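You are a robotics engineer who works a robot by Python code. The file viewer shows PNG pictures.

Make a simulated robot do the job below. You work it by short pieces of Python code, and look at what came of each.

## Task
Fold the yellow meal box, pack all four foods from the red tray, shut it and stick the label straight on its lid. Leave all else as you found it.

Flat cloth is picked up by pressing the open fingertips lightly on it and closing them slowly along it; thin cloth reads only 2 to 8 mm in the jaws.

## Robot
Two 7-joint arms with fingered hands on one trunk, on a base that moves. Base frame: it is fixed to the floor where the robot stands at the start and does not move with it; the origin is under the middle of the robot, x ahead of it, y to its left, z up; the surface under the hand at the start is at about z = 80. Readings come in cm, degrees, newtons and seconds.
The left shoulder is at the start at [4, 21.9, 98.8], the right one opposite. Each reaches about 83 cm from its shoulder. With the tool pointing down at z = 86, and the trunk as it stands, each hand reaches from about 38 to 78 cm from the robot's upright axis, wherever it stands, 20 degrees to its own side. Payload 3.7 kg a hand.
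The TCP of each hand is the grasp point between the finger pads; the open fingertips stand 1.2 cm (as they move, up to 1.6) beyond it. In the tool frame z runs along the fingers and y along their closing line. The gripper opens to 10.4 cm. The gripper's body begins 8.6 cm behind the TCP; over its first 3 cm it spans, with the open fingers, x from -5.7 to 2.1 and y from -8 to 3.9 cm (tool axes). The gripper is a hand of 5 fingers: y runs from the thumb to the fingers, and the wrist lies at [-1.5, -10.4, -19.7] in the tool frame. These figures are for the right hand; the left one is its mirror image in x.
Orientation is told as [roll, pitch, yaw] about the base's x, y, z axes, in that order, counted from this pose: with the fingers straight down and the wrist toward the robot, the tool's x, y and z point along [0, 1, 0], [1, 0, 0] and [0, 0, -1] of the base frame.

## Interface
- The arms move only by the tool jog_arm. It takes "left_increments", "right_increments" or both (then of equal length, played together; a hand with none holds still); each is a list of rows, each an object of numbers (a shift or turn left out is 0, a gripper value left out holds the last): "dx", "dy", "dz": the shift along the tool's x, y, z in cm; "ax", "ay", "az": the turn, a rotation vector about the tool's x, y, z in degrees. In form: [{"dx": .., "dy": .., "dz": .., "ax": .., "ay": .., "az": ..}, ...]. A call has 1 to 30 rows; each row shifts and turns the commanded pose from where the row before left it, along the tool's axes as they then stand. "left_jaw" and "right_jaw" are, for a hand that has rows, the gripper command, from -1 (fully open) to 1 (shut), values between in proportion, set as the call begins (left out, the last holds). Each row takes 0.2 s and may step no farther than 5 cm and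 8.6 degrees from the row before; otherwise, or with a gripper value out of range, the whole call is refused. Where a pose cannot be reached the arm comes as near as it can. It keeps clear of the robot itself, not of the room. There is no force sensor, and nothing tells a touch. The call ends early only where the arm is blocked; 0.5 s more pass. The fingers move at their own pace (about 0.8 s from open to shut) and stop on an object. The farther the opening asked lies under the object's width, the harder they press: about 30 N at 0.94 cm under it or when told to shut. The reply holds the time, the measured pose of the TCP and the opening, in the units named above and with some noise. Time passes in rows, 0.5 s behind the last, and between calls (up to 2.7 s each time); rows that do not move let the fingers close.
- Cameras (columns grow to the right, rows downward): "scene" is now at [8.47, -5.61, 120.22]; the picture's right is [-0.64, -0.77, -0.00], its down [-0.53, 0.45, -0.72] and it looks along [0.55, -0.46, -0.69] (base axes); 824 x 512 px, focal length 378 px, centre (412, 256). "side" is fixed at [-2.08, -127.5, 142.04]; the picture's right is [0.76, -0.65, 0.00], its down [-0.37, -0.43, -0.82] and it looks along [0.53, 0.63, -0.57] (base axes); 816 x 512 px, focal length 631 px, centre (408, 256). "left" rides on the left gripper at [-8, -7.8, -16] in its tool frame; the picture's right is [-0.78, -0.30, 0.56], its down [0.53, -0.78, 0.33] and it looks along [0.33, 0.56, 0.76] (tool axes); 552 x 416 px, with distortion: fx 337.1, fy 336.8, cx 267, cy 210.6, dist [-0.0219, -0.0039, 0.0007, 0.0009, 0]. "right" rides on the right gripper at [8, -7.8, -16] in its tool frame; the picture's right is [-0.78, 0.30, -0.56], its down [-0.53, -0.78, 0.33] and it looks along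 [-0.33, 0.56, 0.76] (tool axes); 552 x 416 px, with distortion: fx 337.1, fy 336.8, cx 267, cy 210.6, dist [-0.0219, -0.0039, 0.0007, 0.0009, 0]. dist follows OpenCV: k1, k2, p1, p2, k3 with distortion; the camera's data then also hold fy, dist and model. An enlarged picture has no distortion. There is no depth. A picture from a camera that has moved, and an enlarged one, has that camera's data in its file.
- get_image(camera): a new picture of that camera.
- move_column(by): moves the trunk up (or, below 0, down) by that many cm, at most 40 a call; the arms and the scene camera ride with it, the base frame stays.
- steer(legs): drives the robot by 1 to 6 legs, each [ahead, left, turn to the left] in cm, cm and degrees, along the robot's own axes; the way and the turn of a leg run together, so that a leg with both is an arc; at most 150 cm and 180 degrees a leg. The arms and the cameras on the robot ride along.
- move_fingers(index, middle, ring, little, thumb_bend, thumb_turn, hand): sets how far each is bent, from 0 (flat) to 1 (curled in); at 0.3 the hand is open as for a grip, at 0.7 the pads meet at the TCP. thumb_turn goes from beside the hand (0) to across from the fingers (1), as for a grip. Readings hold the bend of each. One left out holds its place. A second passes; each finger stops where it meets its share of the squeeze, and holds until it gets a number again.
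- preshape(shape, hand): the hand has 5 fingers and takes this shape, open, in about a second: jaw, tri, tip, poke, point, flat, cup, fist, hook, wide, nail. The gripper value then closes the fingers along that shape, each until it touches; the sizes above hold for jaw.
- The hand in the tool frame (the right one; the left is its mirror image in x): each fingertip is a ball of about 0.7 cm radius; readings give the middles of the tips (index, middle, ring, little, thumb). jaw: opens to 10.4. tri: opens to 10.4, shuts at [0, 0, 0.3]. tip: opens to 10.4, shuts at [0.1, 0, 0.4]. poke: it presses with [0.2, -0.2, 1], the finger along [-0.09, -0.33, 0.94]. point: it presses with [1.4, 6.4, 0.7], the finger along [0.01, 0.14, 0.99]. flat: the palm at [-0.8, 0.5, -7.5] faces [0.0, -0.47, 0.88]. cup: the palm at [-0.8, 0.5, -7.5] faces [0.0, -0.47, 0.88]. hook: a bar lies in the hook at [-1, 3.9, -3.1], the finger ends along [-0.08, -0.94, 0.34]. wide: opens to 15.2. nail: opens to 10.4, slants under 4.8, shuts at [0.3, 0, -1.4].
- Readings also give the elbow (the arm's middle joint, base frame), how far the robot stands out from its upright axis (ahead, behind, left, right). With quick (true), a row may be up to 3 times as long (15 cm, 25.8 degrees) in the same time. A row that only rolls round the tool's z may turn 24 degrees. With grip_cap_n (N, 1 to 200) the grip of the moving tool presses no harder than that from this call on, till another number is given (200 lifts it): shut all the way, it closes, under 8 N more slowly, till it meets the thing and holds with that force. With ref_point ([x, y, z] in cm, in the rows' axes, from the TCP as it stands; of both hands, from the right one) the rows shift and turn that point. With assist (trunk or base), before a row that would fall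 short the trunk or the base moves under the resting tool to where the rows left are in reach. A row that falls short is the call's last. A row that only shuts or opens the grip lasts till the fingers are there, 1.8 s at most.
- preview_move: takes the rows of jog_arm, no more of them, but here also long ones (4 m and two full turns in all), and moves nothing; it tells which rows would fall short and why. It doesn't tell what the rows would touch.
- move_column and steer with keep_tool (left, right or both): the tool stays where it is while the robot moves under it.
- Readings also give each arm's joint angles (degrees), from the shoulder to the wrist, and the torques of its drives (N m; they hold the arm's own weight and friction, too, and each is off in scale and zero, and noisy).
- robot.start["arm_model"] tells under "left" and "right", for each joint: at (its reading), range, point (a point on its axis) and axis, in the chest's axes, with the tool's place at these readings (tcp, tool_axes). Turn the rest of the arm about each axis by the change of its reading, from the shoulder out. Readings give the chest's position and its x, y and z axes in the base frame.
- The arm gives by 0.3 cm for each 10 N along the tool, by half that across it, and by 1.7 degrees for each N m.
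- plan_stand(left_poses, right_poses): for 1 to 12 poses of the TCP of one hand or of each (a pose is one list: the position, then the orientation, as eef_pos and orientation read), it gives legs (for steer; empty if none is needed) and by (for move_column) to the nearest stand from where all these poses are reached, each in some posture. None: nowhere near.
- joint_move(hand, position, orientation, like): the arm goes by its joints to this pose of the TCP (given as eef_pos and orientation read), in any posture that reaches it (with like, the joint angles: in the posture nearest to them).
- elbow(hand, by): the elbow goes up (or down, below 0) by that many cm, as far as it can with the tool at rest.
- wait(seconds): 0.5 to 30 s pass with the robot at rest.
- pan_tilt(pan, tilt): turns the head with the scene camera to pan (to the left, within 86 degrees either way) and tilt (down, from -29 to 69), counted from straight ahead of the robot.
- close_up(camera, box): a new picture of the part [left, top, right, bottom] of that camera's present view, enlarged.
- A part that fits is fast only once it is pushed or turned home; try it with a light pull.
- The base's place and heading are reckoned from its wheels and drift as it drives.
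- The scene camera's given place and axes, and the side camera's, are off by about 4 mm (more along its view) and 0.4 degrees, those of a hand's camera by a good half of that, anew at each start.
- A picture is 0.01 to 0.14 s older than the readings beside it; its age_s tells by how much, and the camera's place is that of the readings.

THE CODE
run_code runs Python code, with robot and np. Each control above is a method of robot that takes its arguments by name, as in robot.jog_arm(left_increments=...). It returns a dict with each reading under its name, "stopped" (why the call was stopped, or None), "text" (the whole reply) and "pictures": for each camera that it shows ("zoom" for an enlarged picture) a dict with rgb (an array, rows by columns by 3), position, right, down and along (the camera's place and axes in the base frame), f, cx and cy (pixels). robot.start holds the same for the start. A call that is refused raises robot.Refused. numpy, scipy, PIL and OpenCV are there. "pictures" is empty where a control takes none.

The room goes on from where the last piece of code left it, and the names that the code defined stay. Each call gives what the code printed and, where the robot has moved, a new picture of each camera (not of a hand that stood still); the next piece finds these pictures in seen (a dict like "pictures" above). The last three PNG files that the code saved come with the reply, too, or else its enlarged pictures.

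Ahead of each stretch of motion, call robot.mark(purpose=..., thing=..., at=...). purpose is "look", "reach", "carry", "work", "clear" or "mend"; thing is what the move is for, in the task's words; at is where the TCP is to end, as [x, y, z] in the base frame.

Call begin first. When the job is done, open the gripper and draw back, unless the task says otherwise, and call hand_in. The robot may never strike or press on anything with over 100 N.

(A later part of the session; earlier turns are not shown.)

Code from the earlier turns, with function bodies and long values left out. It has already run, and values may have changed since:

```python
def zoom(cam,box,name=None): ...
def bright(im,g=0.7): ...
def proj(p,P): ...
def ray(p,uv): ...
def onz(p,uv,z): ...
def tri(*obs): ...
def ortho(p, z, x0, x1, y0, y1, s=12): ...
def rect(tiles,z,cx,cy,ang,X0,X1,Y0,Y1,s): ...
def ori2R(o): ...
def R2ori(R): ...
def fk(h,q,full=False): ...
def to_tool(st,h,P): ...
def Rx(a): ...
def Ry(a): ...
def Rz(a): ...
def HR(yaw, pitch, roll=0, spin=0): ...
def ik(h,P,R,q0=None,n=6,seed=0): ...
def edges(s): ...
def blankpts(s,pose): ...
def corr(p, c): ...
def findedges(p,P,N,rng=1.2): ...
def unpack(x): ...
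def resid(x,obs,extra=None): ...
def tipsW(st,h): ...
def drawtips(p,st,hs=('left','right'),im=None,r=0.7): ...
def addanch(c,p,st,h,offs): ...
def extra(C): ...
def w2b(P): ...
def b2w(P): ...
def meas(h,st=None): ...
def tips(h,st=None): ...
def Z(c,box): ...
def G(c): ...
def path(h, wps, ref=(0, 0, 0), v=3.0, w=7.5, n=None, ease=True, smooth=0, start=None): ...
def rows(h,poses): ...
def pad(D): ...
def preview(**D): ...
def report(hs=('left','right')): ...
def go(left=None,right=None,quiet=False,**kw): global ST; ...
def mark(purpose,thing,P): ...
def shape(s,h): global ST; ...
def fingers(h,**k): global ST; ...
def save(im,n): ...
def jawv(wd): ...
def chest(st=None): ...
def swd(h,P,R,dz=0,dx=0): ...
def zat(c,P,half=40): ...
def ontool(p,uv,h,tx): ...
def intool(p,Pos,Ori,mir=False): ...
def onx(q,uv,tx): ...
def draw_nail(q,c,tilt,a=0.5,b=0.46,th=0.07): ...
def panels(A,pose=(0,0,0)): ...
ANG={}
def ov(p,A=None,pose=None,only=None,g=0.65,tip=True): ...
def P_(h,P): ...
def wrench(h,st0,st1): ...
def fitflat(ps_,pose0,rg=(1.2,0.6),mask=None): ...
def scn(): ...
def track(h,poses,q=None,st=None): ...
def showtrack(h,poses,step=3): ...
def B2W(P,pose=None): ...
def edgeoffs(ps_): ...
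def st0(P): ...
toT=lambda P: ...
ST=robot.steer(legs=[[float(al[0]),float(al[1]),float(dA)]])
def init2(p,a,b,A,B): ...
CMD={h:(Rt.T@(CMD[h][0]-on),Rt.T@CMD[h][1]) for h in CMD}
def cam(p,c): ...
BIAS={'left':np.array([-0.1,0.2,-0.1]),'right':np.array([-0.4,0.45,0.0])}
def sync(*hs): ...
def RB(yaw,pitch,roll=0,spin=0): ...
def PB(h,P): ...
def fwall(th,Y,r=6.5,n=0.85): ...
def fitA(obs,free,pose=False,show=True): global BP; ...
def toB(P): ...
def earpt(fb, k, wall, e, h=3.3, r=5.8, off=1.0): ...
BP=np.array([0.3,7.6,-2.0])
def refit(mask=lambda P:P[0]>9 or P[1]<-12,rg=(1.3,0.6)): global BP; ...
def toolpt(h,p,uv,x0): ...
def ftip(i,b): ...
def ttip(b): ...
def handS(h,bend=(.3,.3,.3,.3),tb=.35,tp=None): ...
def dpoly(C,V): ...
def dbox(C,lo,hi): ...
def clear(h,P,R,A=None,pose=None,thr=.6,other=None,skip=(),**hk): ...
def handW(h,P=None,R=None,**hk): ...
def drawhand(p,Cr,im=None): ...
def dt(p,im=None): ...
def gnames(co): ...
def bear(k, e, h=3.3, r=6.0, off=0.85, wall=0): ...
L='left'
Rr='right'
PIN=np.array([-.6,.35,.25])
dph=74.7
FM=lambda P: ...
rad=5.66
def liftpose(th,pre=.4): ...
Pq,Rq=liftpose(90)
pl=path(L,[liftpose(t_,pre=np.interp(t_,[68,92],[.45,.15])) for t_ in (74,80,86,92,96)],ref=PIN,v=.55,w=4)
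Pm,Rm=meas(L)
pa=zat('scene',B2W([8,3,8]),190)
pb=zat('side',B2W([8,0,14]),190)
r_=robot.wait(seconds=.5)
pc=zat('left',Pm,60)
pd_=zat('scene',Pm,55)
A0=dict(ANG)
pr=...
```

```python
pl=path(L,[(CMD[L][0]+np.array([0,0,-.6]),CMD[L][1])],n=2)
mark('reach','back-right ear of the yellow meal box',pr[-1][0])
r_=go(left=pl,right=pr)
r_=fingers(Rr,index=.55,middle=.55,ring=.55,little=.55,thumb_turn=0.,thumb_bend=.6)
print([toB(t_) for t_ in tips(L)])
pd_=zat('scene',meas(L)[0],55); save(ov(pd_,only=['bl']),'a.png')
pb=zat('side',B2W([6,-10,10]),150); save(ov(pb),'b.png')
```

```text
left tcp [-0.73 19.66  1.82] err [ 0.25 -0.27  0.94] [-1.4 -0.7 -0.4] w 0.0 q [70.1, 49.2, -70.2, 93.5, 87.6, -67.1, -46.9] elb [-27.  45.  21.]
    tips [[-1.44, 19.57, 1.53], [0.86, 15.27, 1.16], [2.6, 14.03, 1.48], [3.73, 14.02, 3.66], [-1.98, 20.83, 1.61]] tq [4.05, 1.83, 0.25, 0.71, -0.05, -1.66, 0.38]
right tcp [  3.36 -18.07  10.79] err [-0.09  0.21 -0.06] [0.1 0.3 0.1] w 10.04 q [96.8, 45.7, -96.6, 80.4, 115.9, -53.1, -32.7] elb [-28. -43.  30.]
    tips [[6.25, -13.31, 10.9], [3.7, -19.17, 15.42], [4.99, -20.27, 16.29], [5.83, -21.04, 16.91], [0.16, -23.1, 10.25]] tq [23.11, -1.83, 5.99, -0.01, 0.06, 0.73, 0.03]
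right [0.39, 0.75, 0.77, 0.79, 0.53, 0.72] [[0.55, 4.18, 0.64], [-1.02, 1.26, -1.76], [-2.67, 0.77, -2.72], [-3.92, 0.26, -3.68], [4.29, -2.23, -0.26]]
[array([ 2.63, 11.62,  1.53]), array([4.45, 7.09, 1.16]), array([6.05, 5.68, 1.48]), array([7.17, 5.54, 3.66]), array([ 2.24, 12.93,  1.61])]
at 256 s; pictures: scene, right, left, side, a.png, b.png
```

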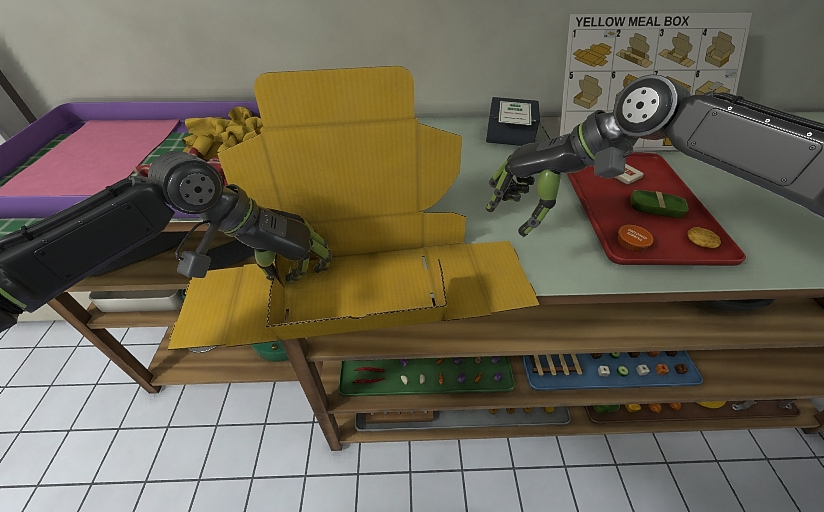

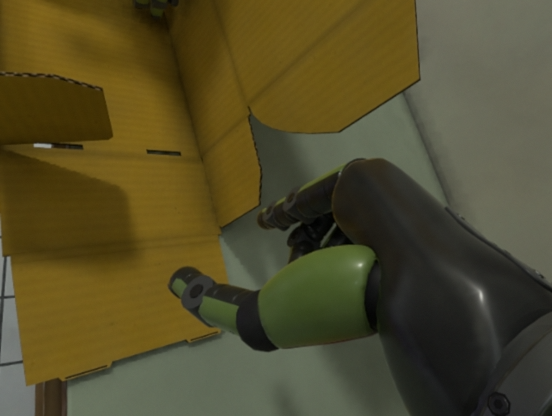

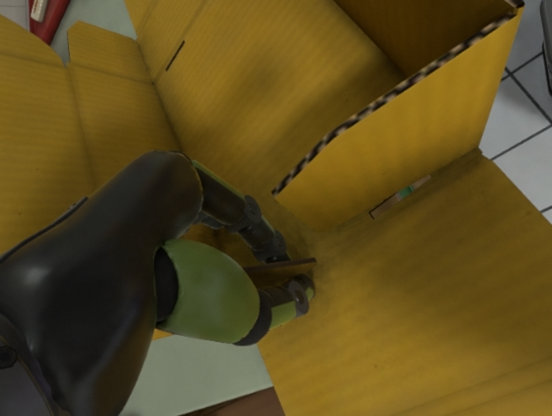

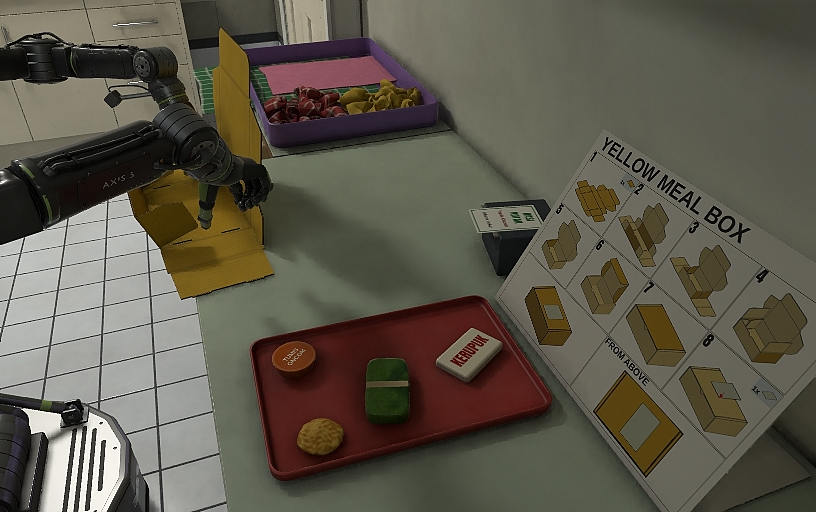

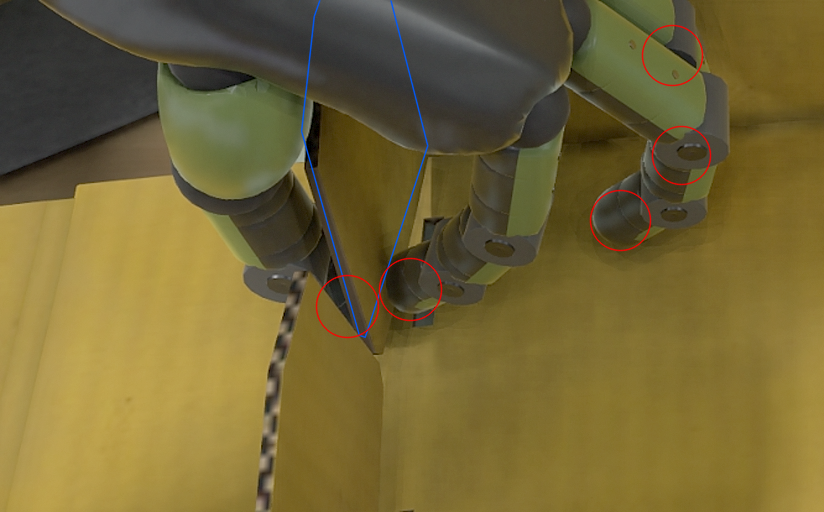

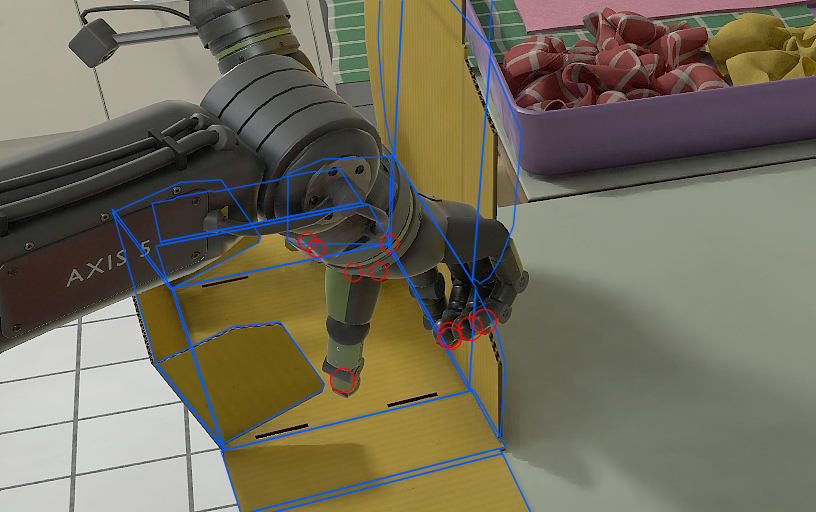

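```python
r_=robot.wait(seconds=.5); ST.update(r_); print(ST['right_bend'],ST['right_fingertips'],ST['right_shape']); print(ST['chest position'],ST['chest axes'],ST['head pan, tilt'])
refit(mask=FM,rg=(1.5,.8))
pa=zat('scene',B2W([8,-6,8]),170); save(ov(pa),'a.png')
pb=zat('side',B2W([6,-10,12]),170); save(ov(pb),'b.png')
pc=G('right'); save(ov(pc),'c.png')
```

```text
[0.39, 0.72, 0.74, 0.76, 0.61, 0.59] [[0.55, 4.18, 0.64], [-0.99, 1.5, -0.99], [-2.58, 1.02, -1.85], [-3.89, 0.6, -3.02], [5.87, -2.02, -1.1]] fingers
[-15.17, -7.8, 107.61] [[0.9288, -0.3706, -0.0008], [0.3706, 0.9288, 0.0005], [0.0005, -0.0008, 1.0]] [-0.1, 45.9]
fit [-2.81  7.73  6.24] 58 0.032
at 256 s; pictures: scene, right, side, a.png, b.png, c.png
```

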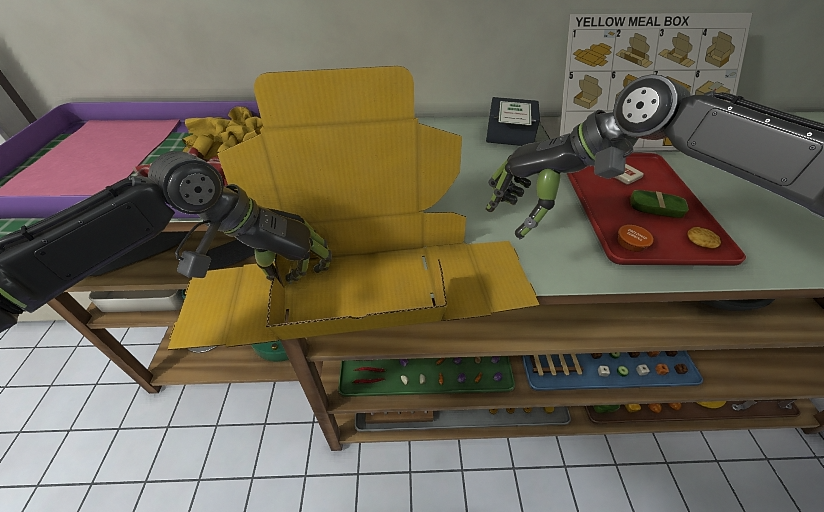

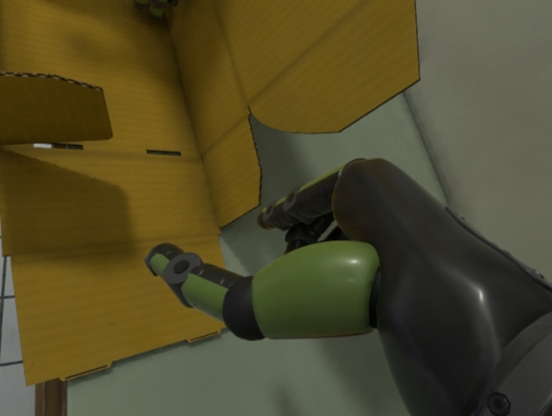

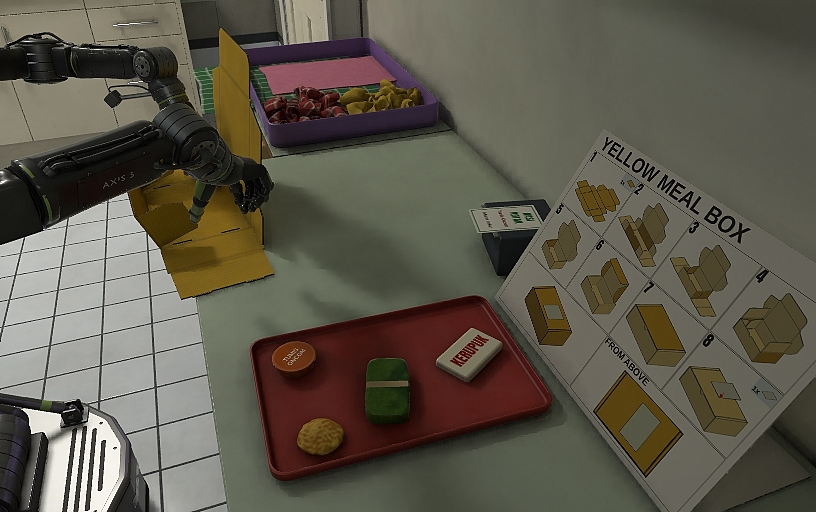

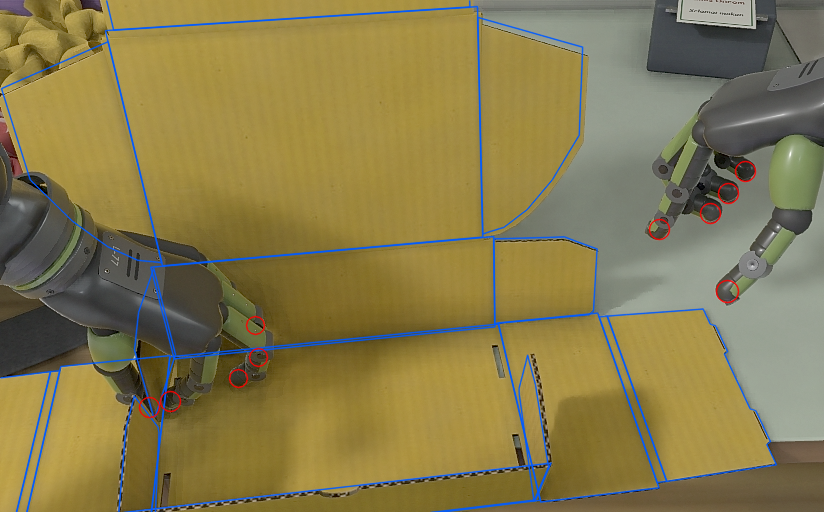

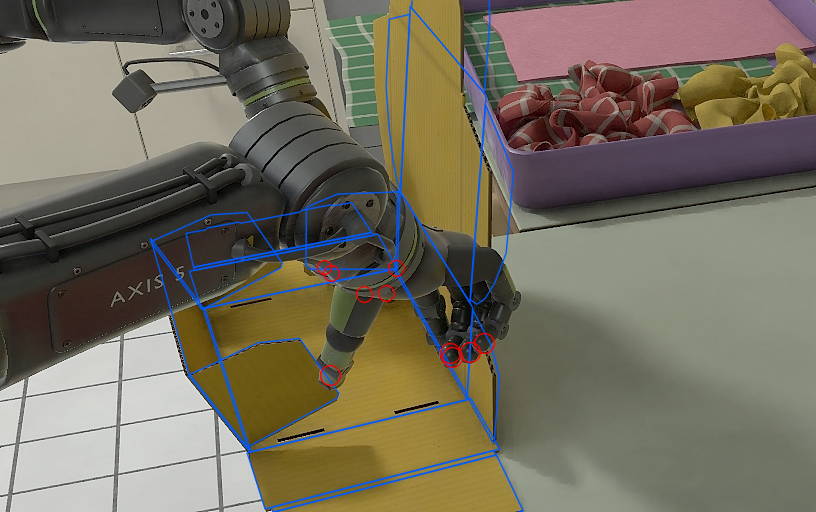

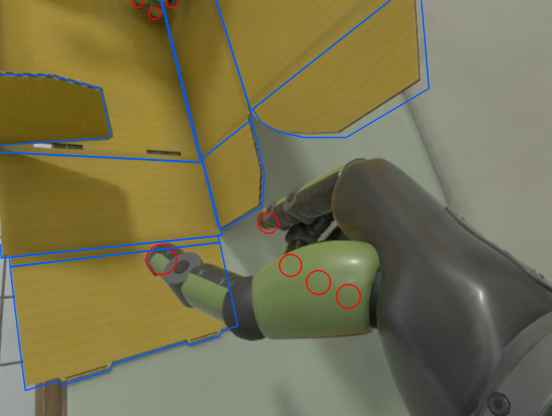

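```python
fitA([(pb,(497,373),'br',4,0),(pb,(376,22),'dl',5,0),(pa,(587,56),'dr',5,0),(pa,(584,140),'dr',4,0),(pa,(598,251),'br',3,0),(pc,(419,81),'dr',5,0),(pc,(340,132),'dr',4,0),(pc,(246,106),'dr',0,0)],['b','lid'])
r_=robot.wait(seconds=2.5); ST.update(r_); print(ST['right_bend'],ST['right_fingertips'])
pa=zat('scene',meas(Rr)[0]+np.array([0,0,4]),90); save(drawhand(pa,handW(Rr)),'a.png')
pc=G('right'); save(ov(pc),'c.png')
```

```text
{'b': 81.6, 'lid': 0.2} [-2.81  7.73  6.24] res 2.1
[0.39, 0.55, 0.55, 0.54, 0.55, 0.05] [[0.57, 4.39, 0.68], [-1.1, 2.69, 0.44], [-2.68, 2.7, -0.04], [-4.16, 2.93, -1.21], [9.51, 0.48, -6.64]]
at 259 s; pictures: scene, right, side, a.png, c.png
```

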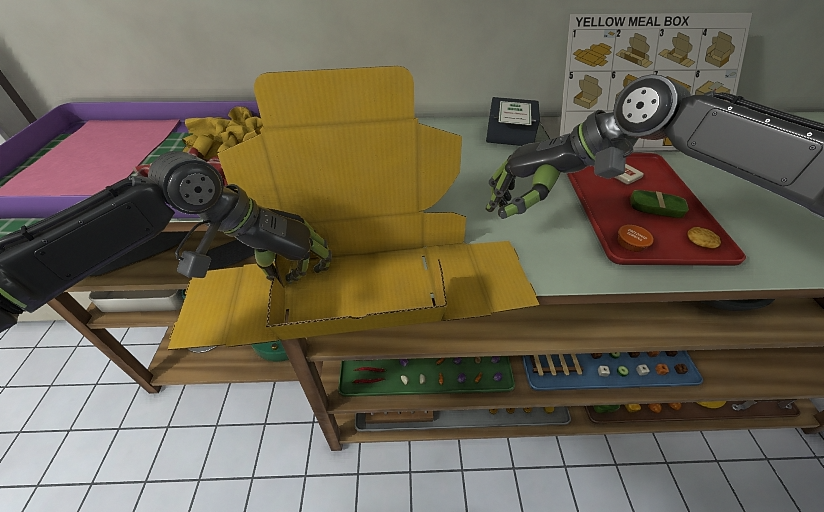

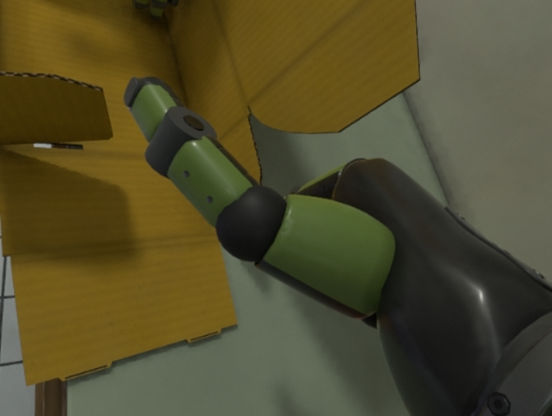

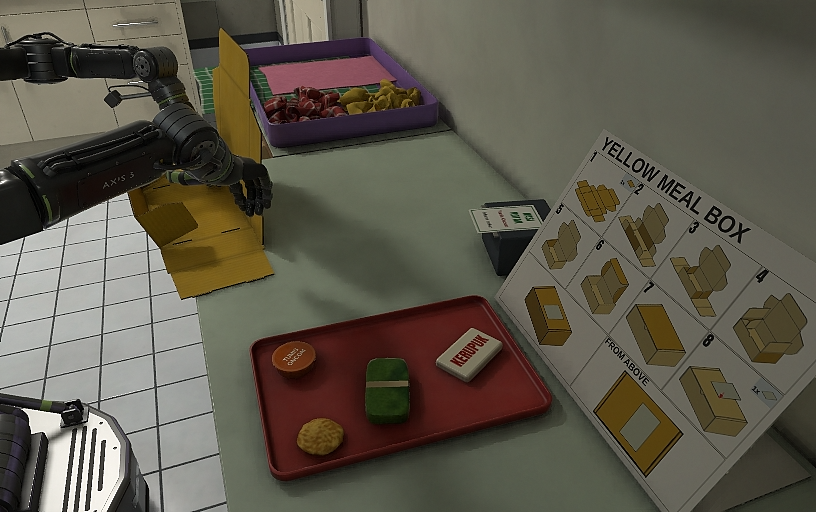

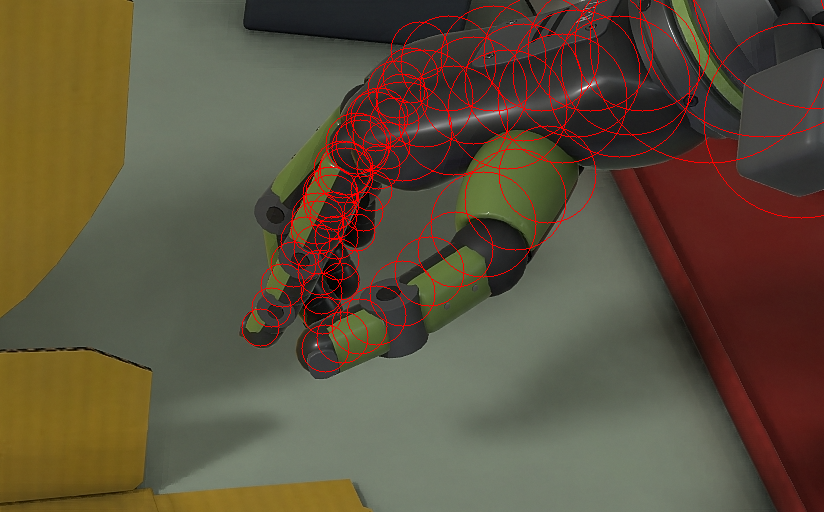

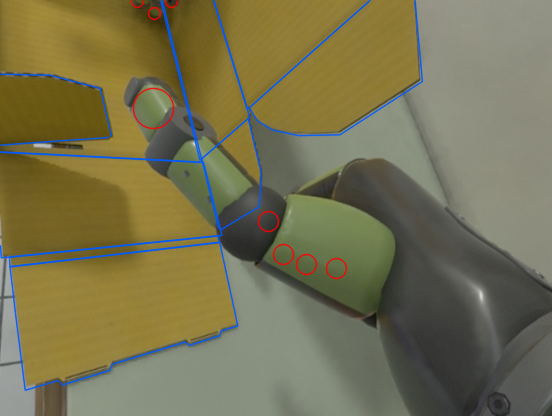

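```python
from scipy.optimize import minimize
tpR=np.array(ST['right_fingertips']); tpR[4]=[9.55,.7,-7.2]
IX=tpR[0].copy(); oL=handW(L); A0=dict(ANG); WB=ANG['b']
CR,rR,nR=handS(Rr,tp=tpR); nR=np.array(nR)
def cl_fast(P,R,pn,keys):
    C=P+CR@R.T; return {k:dpoly(C,pn[k])-rR-.14 for k in keys}
res=[]; prev=np.array([60,15,0,4,6.2])
for e_ in (0,25,50,75,100,120,140,157):
    A0['br']=e_; pn=panels(A0,BP)
    def cost(v_):
        R_=RB(*v_[:3]); P_i=B2W(bear(-1,e_,h=v_[3],r=v_[4],off=.85,wall=WB))-R_@IX
        D=cl_fast(P_i,R_,pn,('br','b','lid','dr','fr','f','sr','base')); c=0
        for k,d in D.items():
            if k=='br': 
                c+=3*(np.maximum(0,np.where(np.char.startswith(nR,'index'),-.05,.3)-d)**2).sum()
            else: c+=(np.maximum(0,1.3-d)**2).sum()
        c+=((v_[:3]-prev[:3])**2).sum()*.0008+(v_[3]-3.5)**2*.1+(v_[4]-6.2)**2*.5+v_[2]**2*.0005+(v_[1]-15)**2*.0003
        return c
    o_=minimize(cost,prev,method='Nelder-Mead',options=dict(maxfev=350,initial_simplex=np.vstack([prev]+[prev+np.eye(5)[i]*[10,8,8,.7,.4][i] for i in range(5)]))); prev=o_.x
    R_=RB(*prev[:3]); P_i=B2W(bear(-1,e_,h=prev[3],r=prev[4],off=.85,wall=WB))-R_@IX; res.append((P_i,R_))
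    print(e_,prev,round(o_.fun,2),round(swd(Rr,P_i,R_),1),clear(Rr,P_i,R_,A0,tp=tpR,other=oL,thr=.8))
showtrack(Rr,res,1)
```

```text
0 [68.04  8.99 12.56  3.82  6.23] 0.37 60.4 {'br:index': -0.19, 'br:indextip': 0.15}
25 [68.04 10.63  7.73  3.5   6.2 ] 0.06 56.2 {'br:index': -0.01, 'br:indextip': 0.15}
50 [68.04 11.82  4.75  3.5   6.2 ] 0.02 52.7 {'br:index': 0.22, 'br:indextip': 0.15}
75 [68.04 12.69  2.93  3.5   6.2 ] 0.01 50.1 {'br:index': 0.4, 'br:indextip': 0.15}
100 [68.04 13.32  1.8   3.5   6.2 ] 0.0 48.8 {'br:index': 0.55, 'br:indextip': 0.15}
120 [68.04 13.78  1.11  3.5   6.2 ] 0.0 48.8 {'br:index': 0.63, 'br:indextip': 0.15}
140 [56.89 14.96 -2.79  3.5   6.36] 0.15 45.1 {'br:index': 0.69, 'br:indextip': 0.15, 'br:ring1': 0.8, 'br:ring': 0.8}
157 [39.78 16.31 -5.85  3.53  6.33] 0.3 41.5 {'br:index': 0.75, 'br:indextip': 0.15}
0 [ 83.  17. -90.  25. 137. -78. -71.] elb [-20. -29.  24.] wr [ 10. -28.  21.] e 0.0 swd 60.4
1 [ 83.  32. -91.  54. 134. -64. -64.] elb [-23. -37.  24.] wr [  5. -28.  21.] e 0.0 swd 56.2
2 [ 84.  38. -92.  69. 132. -55. -60.] elb [-25. -40.  25.] wr [  2. -27.  21.] e 0.0 swd 52.7
3 [ 84.  40. -93.  77. 129. -49. -56.] elb [-25. -41.  25.] wr [ -1. -25.  21.] e 0.0 swd 50.1
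4 [ 85.  39. -95.  82. 127. -44. -52.] elb [-25. -40.  25.] wr [ -2. -23.  21.] e 0.0 swd 48.8
5 [ 85.  37. -95.  82. 125. -42. -50.] elb [-24. -39.  25.] wr [ -2. -21.  21.] e 0.0 swd 48.8
6 [  94.   36. -110.   92.  109.  -21.  -23.] elb [-24. -39.  29.] wr [ -6. -18.  20.] e 0.0 swd 45.1
7 [ 85.  35. -98. 102.  47. -34.  39.] elb [-24. -38.  25.] wr [-10. -13.  20.] e 0.5 swd 41.5
7 [ 85.  35. -98. 102.  47. -34.  39.] elb [-24. -38.  25.] wr [-10. -13.  20.] e 0.5 swd 41.5
at 259 s; pictures: none, as the robot has not moved
```

```python
BIAS[Rr]=np.array([-.05,.15,0.])
sw=[(0,68,9,12),(25,68,9,8),(50,67,9,5),(75,65,8,3),(100,62,6,2),(120,58,5,0),(140,51,3,0),(150,47,2,0),(158,44,2,0)]
Ra=RB(68,9,12)
w1=[(PB(Rr,[10.3,-23,7.5]),RB(63,8,9)),(PB(Rr,bear(-1,0,h=4.2,r=8.6,off=1.5,wall=WB)),Ra),(PB(Rr,bear(-1,0,h=3.8,r=6.4,off=1.35,wall=WB)),Ra)]
w2=[(PB(Rr,bear(-1,e_,h=3.5,r=6.2,off=.8,wall=WB)),RB(a_,b_,c_)) for e_,a_,b_,c_ in sw[1:]]
pr1=path(Rr,w1,ref=IX,v=2.0,w=6)
pr2=path(Rr,w2,ref=IX,v=1.4,w=6,start=pr1[-1])
A0=dict(ANG)
for P_i,R_i in pr1: print(toB(P_i+R_i@IX),clear(Rr,P_i,R_i,A0,tp=tpR,thr=.8))
for (P_i,R_i),s_ in zip(w2,sw[1:]):
    A0['br']=s_[0]; print(s_[0],clear(Rr,P_i+BIAS[Rr]-R_i@IX,R_i,A0,tp=tpR,other=oL,thr=.9))
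showtrack(Rr,pr1+pr2,2); preview(right=pr1+pr2)
```

```text
[  6.33 -22.77  10.05] {}
[  7.66 -22.9    9.2 ] {}
[  8.99 -23.02   8.35] {}
[ 10.33 -23.15   7.5 ] {}
[ 10.33 -22.13   6.  ] {}
[ 10.33 -21.1    4.5 ] {}
[ 10.21 -19.51   3.85] {'br:index': 0.54}
[ 10.13 -18.6    3.7 ] {'br:index': 0.38, 'br:indextip': 0.74}
25 {'br:index': -0.05, 'br:indextip': 0.1}
50 {'br:index': 0.15, 'br:indextip': 0.1}
75 {'br:index': 0.27, 'br:indextip': 0.1}
100 {'br:index': 0.36, 'br:indextip': 0.1}
120 {'br:index': 0.42, 'br:indextip': 0.1}
140 {'br:index': 0.43, 'br:indextip': 0.1, 'br:middle1': 0.77, 'br:middle': 0.77, 'br:ring1': 0.31, 'br:ring': 0.31}
150 {'b:little': 0.73, 'b:littletip': 0.69, 'br:index': 0.43, 'br:indextip': 0.1, 'br:middle1': 0.58, 'br:middle': 0.58, 'br:ring1': -0.04, 'br:ring': -0.04, 'br:ringtip': 0.88, 'br:little': 0.51, 'br:littletip': 0.43, 'lid:little': 0.84, 'dr:little': 0.82}
158 {'b:ring1': 0.45, 'b:ring': 0.45, 'b:little': 0.23, 'b:littletip': 0.19, 'br:index': 0.44, 'br:indextip': 0.1, 'br:middle1': 0.45, 'br:middle': 0.45, 'br:ring1': -0.29, 'br:ring': -0.29, 'br:ringtip': 0.57, 'br:little': 0.09, 'br:littletip': 0.01, 'lid:ring1': 0.45, 'lid:ring': 0.45, 'lid:little': 0.33, 'dr:little': 0.32}
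0 [ 95.  44. -95.  76. 119. -55. -38.] elb [-27. -42.  30.] wr [ -0. -30.  29.] e 0.0 swd 50.7
2 [ 89.  34. -90.  52. 129. -66. -56.] elb [-23. -38.  27.] wr [  5. -31.  27.] e 0.0 swd 56.5
4 [ 85.  21. -87.  26. 134. -79. -70.] elb [-20. -31.  25.] wr [  9. -32.  23.] e 0.0 swd 60.4
6 [ 83.  10. -87.   8. 135. -85. -78.] elb [-19. -25.  24.] wr [ 10. -29.  21.] e 0.0 swd 61.1
8 [ 83.  20. -87.  31. 134. -76. -69.] elb [-20. -31.  24.] wr [  9. -28.  21.] e 0.0 swd 59.9
10 [ 83.  32. -89.  54. 131. -65. -62.] elb [-23. -37.  24.] wr [  5. -28.  21.] e 0.0 swd 56.1
12 [ 84.  38. -91.  70. 127. -56. -55.] elb [-24. -40.  25.] wr [  2. -26.  22.] e 0.0 swd 52.3
14 [ 87.  40. -95.  80. 122. -49. -45.] elb [-25. -40.  26.] wr [ -1. -24.  23.] e 0.0 swd 49.3
16 [ 91.  38. -99.  86. 115. -43. -33.] elb [-24. -40.  28.] wr [ -3. -20.  23.] e 0.0 swd 47.5
18 [  95.   34. -106.   89.  106.  -37.  -16.] elb [-23. -38.  30.] wr [ -4. -17.  24.] e 0.0 swd 46.2
20 [ 101.   28. -112.   89.   96.  -34.    7.] elb [-22. -35.  32.] wr [ -5. -12.  24.] e 0.0 swd 46.3
21 [ 101.   26. -114.   89.   93.  -33.   12.] elb [-22. -34.  33.] wr [ -5. -12.  24.] e 0.0 swd 46.4
22 every row is in reach
right fingertips at the last pose, as now bent (base frame): [[38.5, -26.5, 84.0], [38.0, -28.7, 84.3], [38.8, -30.1, 84.7], [39.7, -31.4, 85.9], [30.6, -20.8, 91.2]]
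at 259 s; pictures: scene, side
```

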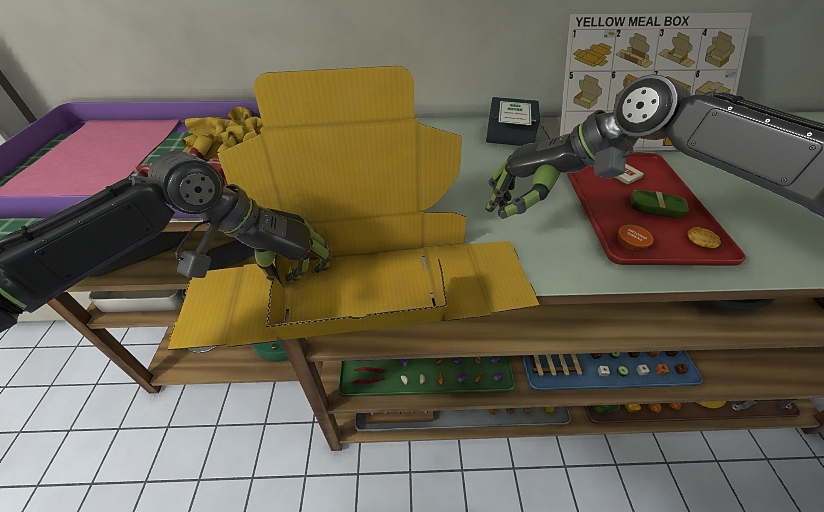

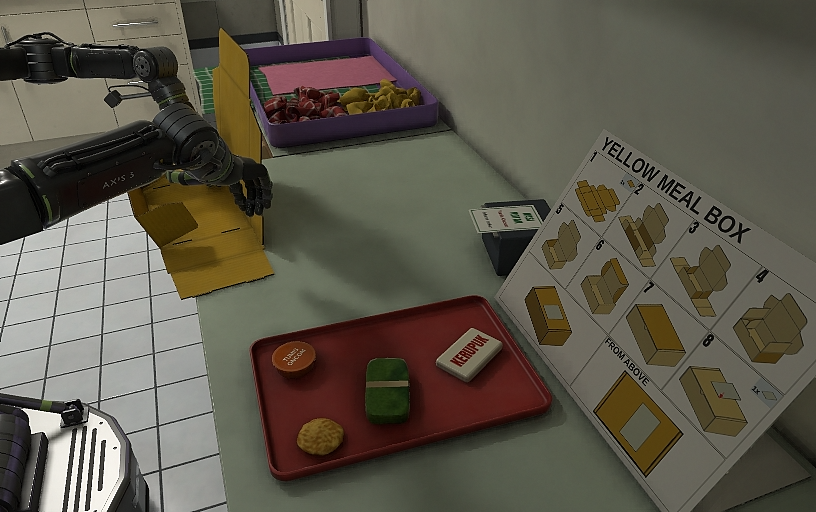

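```python
sw=[(0,66,9,17),(25,66,9,11),(50,65,9,6),(75,62,8,3),(95,59,7,2),(110,55,6,1),(125,50,5,0),(140,43,4,0),(150,38,3,0),(158,34,3,0)]
Ra=RB(66,9,17)
w1=[(PB(Rr,[10.0,-23,7.5]),RB(62,8,13)),(PB(Rr,bear(-1,0,h=4.2,r=8.9,off=1.6,wall=WB)),Ra),(PB(Rr,bear(-1,0,h=3.8,r=6.7,off=1.5,wall=WB)),Ra)]
w2=[(PB(Rr,bear(-1,e_,h=3.5,r=6.2 if e_>30 else 6.4,off=.8,wall=WB)),RB(a_,b_,c_)) for e_,a_,b_,c_ in sw[1:]]
pr1=path(Rr,w1+w2[:5],ref=IX,v=1.5,w=6)
print(max(swd(Rr,*q_) for q_ in pr1))
for (P_i,R_i),s_ in list(zip(w2,sw[1:]))[-3:]:
    A0['br']=s_[0]; print(s_[0],clear(Rr,P_i+BIAS[Rr]-R_i@IX,R_i,A0,tp=tpR,other=oL,thr=.9))
mark('work','back-right ear of the yellow meal box',pr1[-1][0])
r_=go(right=pr1)
ANG['br']=110
print([toB(t_) for t_ in tips(L)], ST['right_fingertips'])
refit(mask=FM,rg=(1.5,.8))
pa=zat('scene',B2W([5,0,6]),150); save(ov(pa),'a.png')
pb=zat('side',B2W([6,-10,10]),150); save(ov(pb),'b.png')
```

```text
62.42665761018699
140 {'br:index': 0.45, 'br:indextip': 0.1, 'br:ring1': 0.83, 'br:ring': 0.83}
150 {'br:index': 0.45, 'br:indextip': 0.1, 'br:ring1': 0.52, 'br:ring': 0.52}
158 {'br:index': 0.46, 'br:indextip': 0.1, 'br:middle1': 0.82, 'br:middle': 0.82, 'br:ring1': 0.31, 'br:ring': 0.31, 'br:littletip': 0.9}
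right tcp [  8.63 -17.16   5.4 ] err [  9.19 -10.25   0.7 ] [ 8.2 12.3  8.6] w 10.62 q [84.9, 9.0, -88.1, 1.1, 136.2, -90.0, -75.6] elb [-19. -25.  25.]
    tips [[9.51, -12.82, 5.46], [10.54, -14.95, 5.06], [12.07, -15.57, 5.1], [13.73, -16.1, 5.85], [1.51, -15.14, 14.34]] tq [28.84, -0.13, 0.88, 0.89, 0.7, -0.06, 0.05]
[array([ 2.65, 11.64,  1.53]), array([4.56, 6.98, 1.11]), array([6.06, 5.69, 1.48]), array([7.18, 5.55, 3.66]), array([ 2.26, 12.94,  1.58])] [[0.63, 4.32, 0.75], [-1.1, 2.69, 0.44], [-2.68, 2.7, -0.04], [-4.16, 2.93, -1.21], [9.51, 0.48, -6.64]]
fit [-2.81  7.73  6.25] 63 0.033
at 261 s; pictures: scene, right, side, a.png, b.png
```

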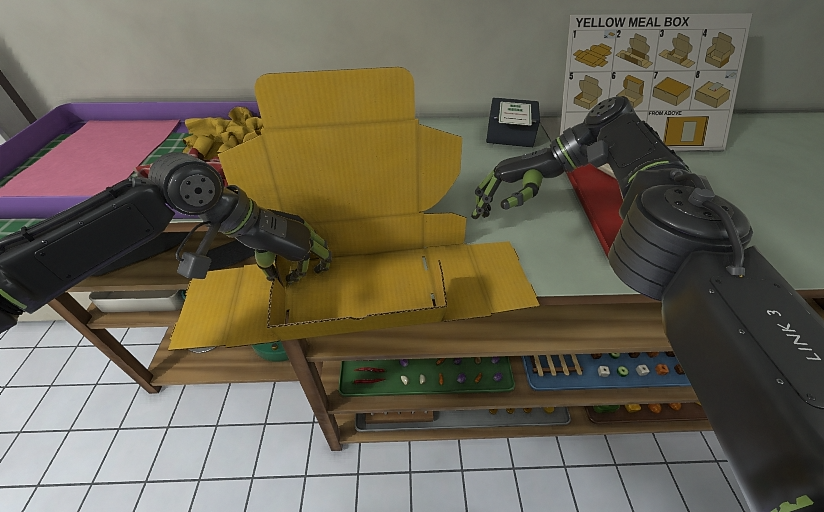

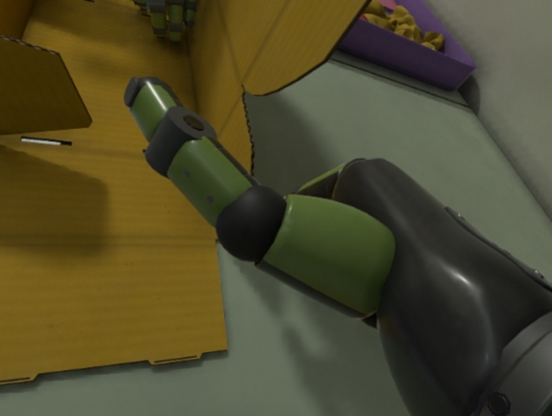

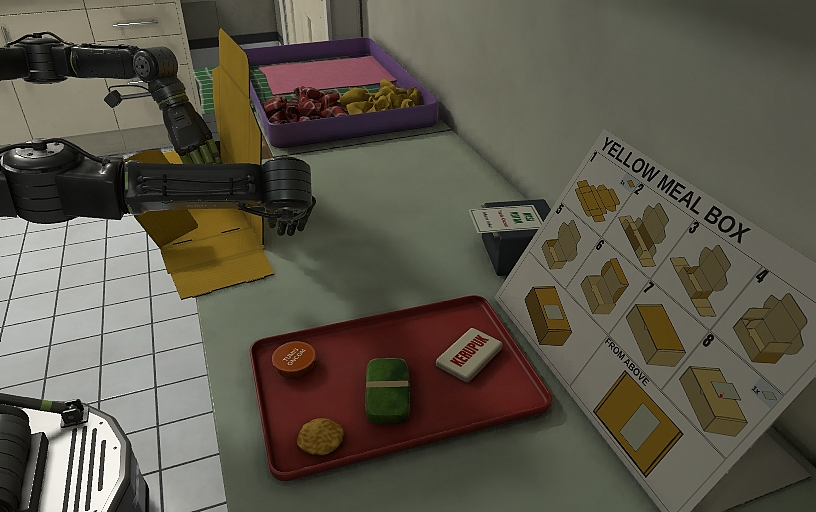

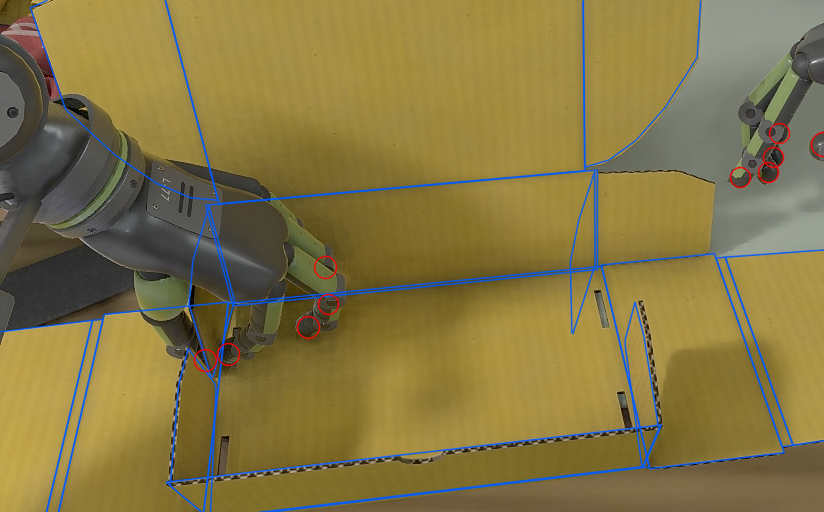

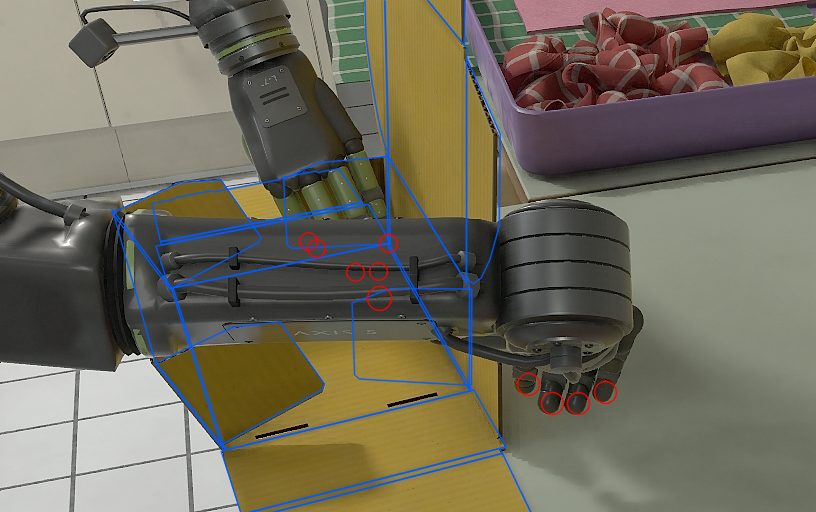

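```python
print(r_['stopped'], r_['text'][:400])
ANG['br']=0.5
sync(Rr); print(toB(CMD[Rr][0]+CMD[Rr][1]@IX), swd(Rr,*CMD[Rr]))
_go=go
def go(left=None,right=None,quiet=False,lim=60.9,**kw):
    for h_,ps_ in (('left',left),('right',right)):
        if ps_:
            m_=max(swd(h_,*q_) for q_ in ps_[1:] or ps_)
            if m_>lim: raise ValueError('reach %s %.1f'%(h_,m_))
    r__=_go(left=left,right=right,quiet=quiet,**kw)
    if r__.get('stopped'): print('STOPPED',r__['stopped'])
    return r__
A0=dict(ANG)
for yw,pt,ro in ((66,9,10),(60,9,10),(55,9,10),(55,12,14),(50,12,16),(60,14,10),(66,14,8),(70,16,5)):
  for rr_ in (6.7,):
    R_=RB(yw,pt,ro); P_i=B2W(bear(-1,0,h=3.8,r=rr_,off=1.2,wall=WB))-R_@IX
    print(yw,pt,ro,round(swd(Rr,P_i,R_),1),clear(Rr,P_i,R_,A0,tp=tpR,thr=1.0))
```

```text
None clock: 261.2
left_eef_pos: [40.71, -8.18, 81.84]
left_orientation: [12.8, 9.6, -103.4]
left_gripper_width: 0.0
left_shape: fingers
left_bend: [0.73, 0.4, 0.3, 0.3, 0.67, 0.95]
left_fingertips: [[-0.77, 0.06, 0.12], [1.14, 4.74, 0.18], [2.72, 5.96, -0.06], [4.29, 5.74, -1.93], [-1.17, -1.23, 0.2]]
left_joint angles: [70.0, 49.2, -70.2, 93.6, 87.5, -66.9, -46.9]
left_joint torques: [4.21, 2.43, 0.34
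[ 10.1  -21.76   5.52] 61.30578906674722
66 9 10 59.5 {'br:index': 0.11, 'br:indextip': 0.56}
60 9 10 57.6 {'br:index': 0.03, 'br:indextip': 0.56}
55 9 10 56.0 {'br:index': -0.03, 'br:indextip': 0.56}
55 12 14 56.7 {'br:index': 0.03, 'br:indextip': 0.56}
50 12 16 55.5 {'br:index': 0.01, 'br:indextip': 0.56}
60 14 10 57.1 {'br:index': -0.05, 'br:indextip': 0.56}
66 14 8 58.6 {'br:index': -0.03, 'br:indextip': 0.56}
70 16 5 59.1 {'br:index': -0.09, 'br:indextip': 0.56}
at 261 s; pictures: none, as the robot has not moved
```

```python
sw=[(0,58,9,11),(25,59,9,8),(50,60,9,5),(75,59,8,3),(95,57,7,2),(110,54,6,1),(125,50,5,0),(140,43,4,0),(150,38,3,0),(158,34,3,0)]
w1=[(PB(Rr,bear(-1,0,h=4.4,r=8.6,off=1.6,wall=WB)),RB(60,9,13)),(PB(Rr,bear(-1,0,h=3.8,r=6.7,off=1.55,wall=WB)),RB(58,9,11))]
w2=[(PB(Rr,bear(-1,e_,h=3.5,r=6.2 if e_>30 else 6.4,off=.8,wall=WB)),RB(a_,b_,c_)) for e_,a_,b_,c_ in sw[1:]]
pr1=path(Rr,w1+w2[:5],ref=IX,v=1.3,w=5)
print([round(swd(Rr,*q_),1) for q_ in pr1])
for (P_i,R_i),s_ in list(zip(w2,sw[1:]))[:5]:
    A0['br']=s_[0]; print(s_[0],clear(Rr,P_i+BIAS[Rr]-R_i@IX,R_i,A0,tp=tpR,other=oL,thr=.9))
mark('work','back-right ear of the yellow meal box',pr1[-1][0])
r_=go(right=pr1)
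ANG['br']=110
print([toB(t_) for t_ in tips(L)], ST['right_fingertips'])
refit(mask=FM,rg=(1.5,.8))
pa=zat('scene',B2W([5,0,6]),150); save(ov(pa),'a.png')
pb=zat('side',B2W([6,-10,10]),150); save(ov(pb),'b.png')
```

```text
[np.float64(60.6), np.float64(59.3), np.float64(58.2), np.float64(57.1), np.float64(55.7), np.float64(54.3), np.float64(52.9), np.float64(51.5), np.float64(50.2), np.float64(49.0), np.float64(47.8), np.float64(46.9), np.float64(46.1), np.float64(45.4), np.float64(45.1)]
25 {'br:index': -0.17, 'br:indextip': 0.1}
50 {'br:index': 0.11, 'br:indextip': 0.1}
75 {'br:index': 0.25, 'br:indextip': 0.1}
95 {'br:index': 0.34, 'br:indextip': 0.1}
110 {'br:index': 0.39, 'br:indextip': 0.1}
right tcp [-0.61 -6.83  4.54] err [ 0.08 -0.1  -0.16] [ 0.2 -0.   0.3] w 10.63 q [95.0, 38.2, -105.3, 92.6, 105.0, -35.4, -15.0] elb [-24. -40.  29.]
    tips [[1.06, -2.5, 4.47], [1.69, -5.0, 4.37], [3.05, -5.82, 4.82], [4.41, -6.47, 5.98], [-8.89, -2.42, 11.37]] tq [22.37, -1.67, 6.42, -0.31, 0.04, 0.95, -0.02]
[array([ 2.64, 11.62,  1.53]), array([4.56, 6.97, 1.11]), array([6.06, 5.68, 1.49]), array([7.18, 5.55, 3.67]), array([ 2.26, 12.92,  1.57])] [[0.68, 4.55, 0.58], [-1.1, 2.69, 0.44], [-2.68, 2.7, -0.04], [-4.16, 2.93, -1.21], [9.51, 0.48, -6.64]]
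fit [-2.81  7.74  6.25] 56 0.03
at 265 s; pictures: scene, right, side, a.png, b.png
```

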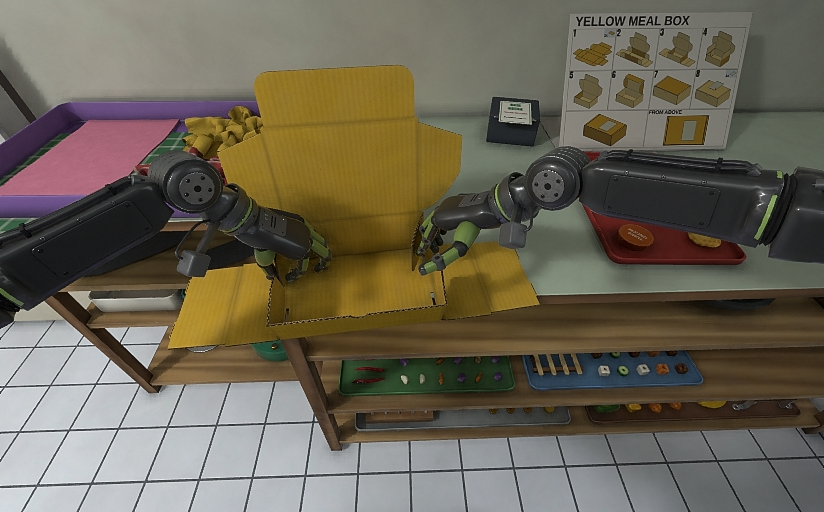

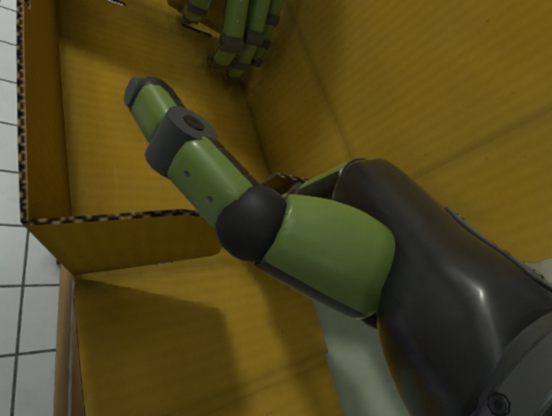

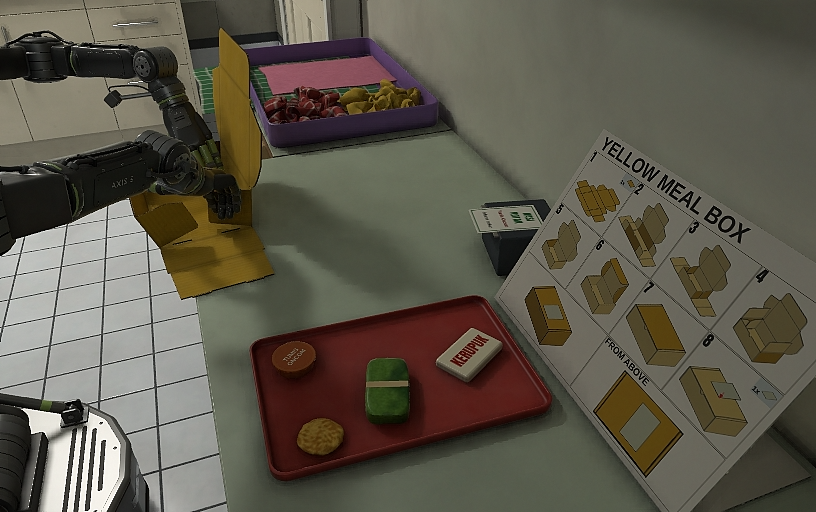

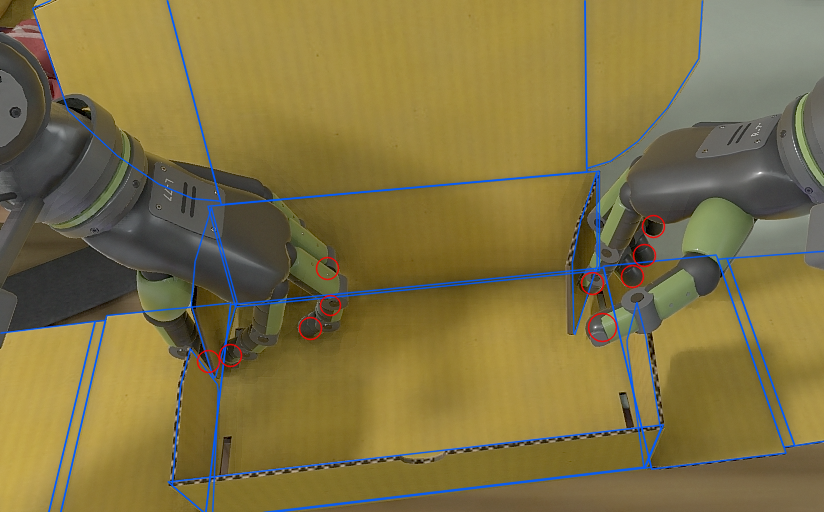

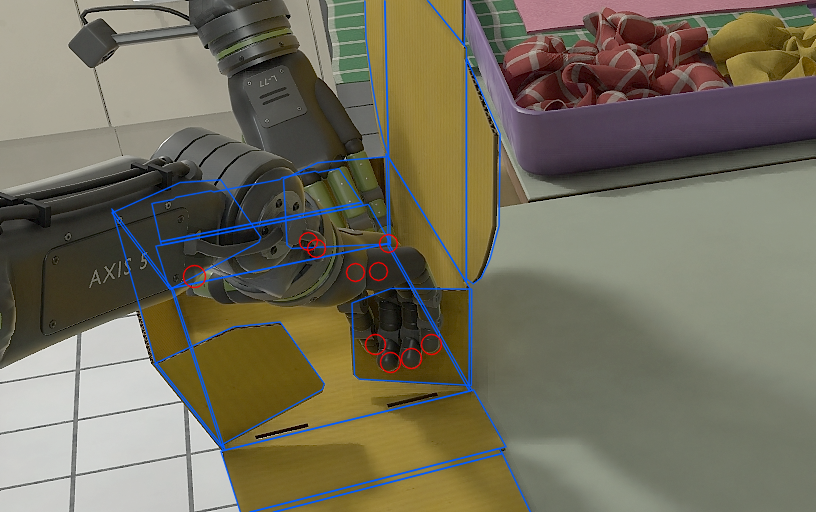

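```python
pr2=path(Rr,w2[5:],ref=IX,v=1.0,w=4)
showtrack(Rr,pr2,2)
mark('work','back-right ear of the yellow meal box',pr2[-1][0])
r_=go(right=pr2)
ANG['br']=157
print([toB(t_) for t_ in tips(L)], ST['right_fingertips'])
refit(mask=FM,rg=(1.5,.8))
pa=zat('scene',B2W([5,0,6]),150); save(ov(pa),'a.png')
pb=zat('side',B2W([6,-10,10]),150); save(ov(pb),'b.png')
```

```text
0 [  96.   37. -107.   93.  103.  -34.  -11.] elb [-24. -39.  30.] wr [ -6. -18.  23.] e 0.0 swd 44.9
2 [ 100.   33. -112.   95.   93.  -32.    7.] elb [-23. -37.  32.] wr [ -6. -15.  24.] e 0.0 swd 44.3
4 [ 103.   29. -115.   95.   82.  -32.   27.] elb [-22. -35.  33.] wr [ -7. -12.  24.] e 0.0 swd 44.2
6 [ 103.   25. -116.   95.   75.  -34.   39.] elb [-22. -34.  34.] wr [ -7. -10.  24.] e 0.0 swd 44.4
6 [ 103.   25. -116.   95.   75.  -34.   39.] elb [-22. -34.  34.] wr [ -7. -10.  24.] e 0.0 swd 44.4
right tcp [ 0.49 -1.34  4.4 ] err [-0.06  0.17 -0.1 ] [ 0.3 -0.2  0.2] w 10.65 q [103.5, 25.0, -116.5, 94.7, 74.7, -33.6, 40.3] elb [-21. -34.  34.]
    tips [[3.65, 2.27, 4.05], [3.19, -0.4, 4.16], [4.28, -1.63, 4.6], [5.36, -2.66, 5.77], [-5.6, 5.95, 11.07]] tq [23.21, -0.36, 5.65, -1.03, -0.56, 0.72, -0.03]
[array([ 2.66, 11.65,  1.54]), array([4.58, 6.99, 1.12]), array([6.08, 5.7 , 1.5 ]), array([7.2 , 5.57, 3.68]), array([ 2.28, 12.94,  1.58])] [[0.7, 4.71, 0.63], [-1.03, 2.64, 0.4], [-2.68, 2.7, -0.04], [-4.16, 2.93, -1.21], [9.51, 0.48, -6.64]]
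fit [-2.82  7.73  6.26] 59 0.03
at 267 s; pictures: scene, right, side, a.png, b.png
```

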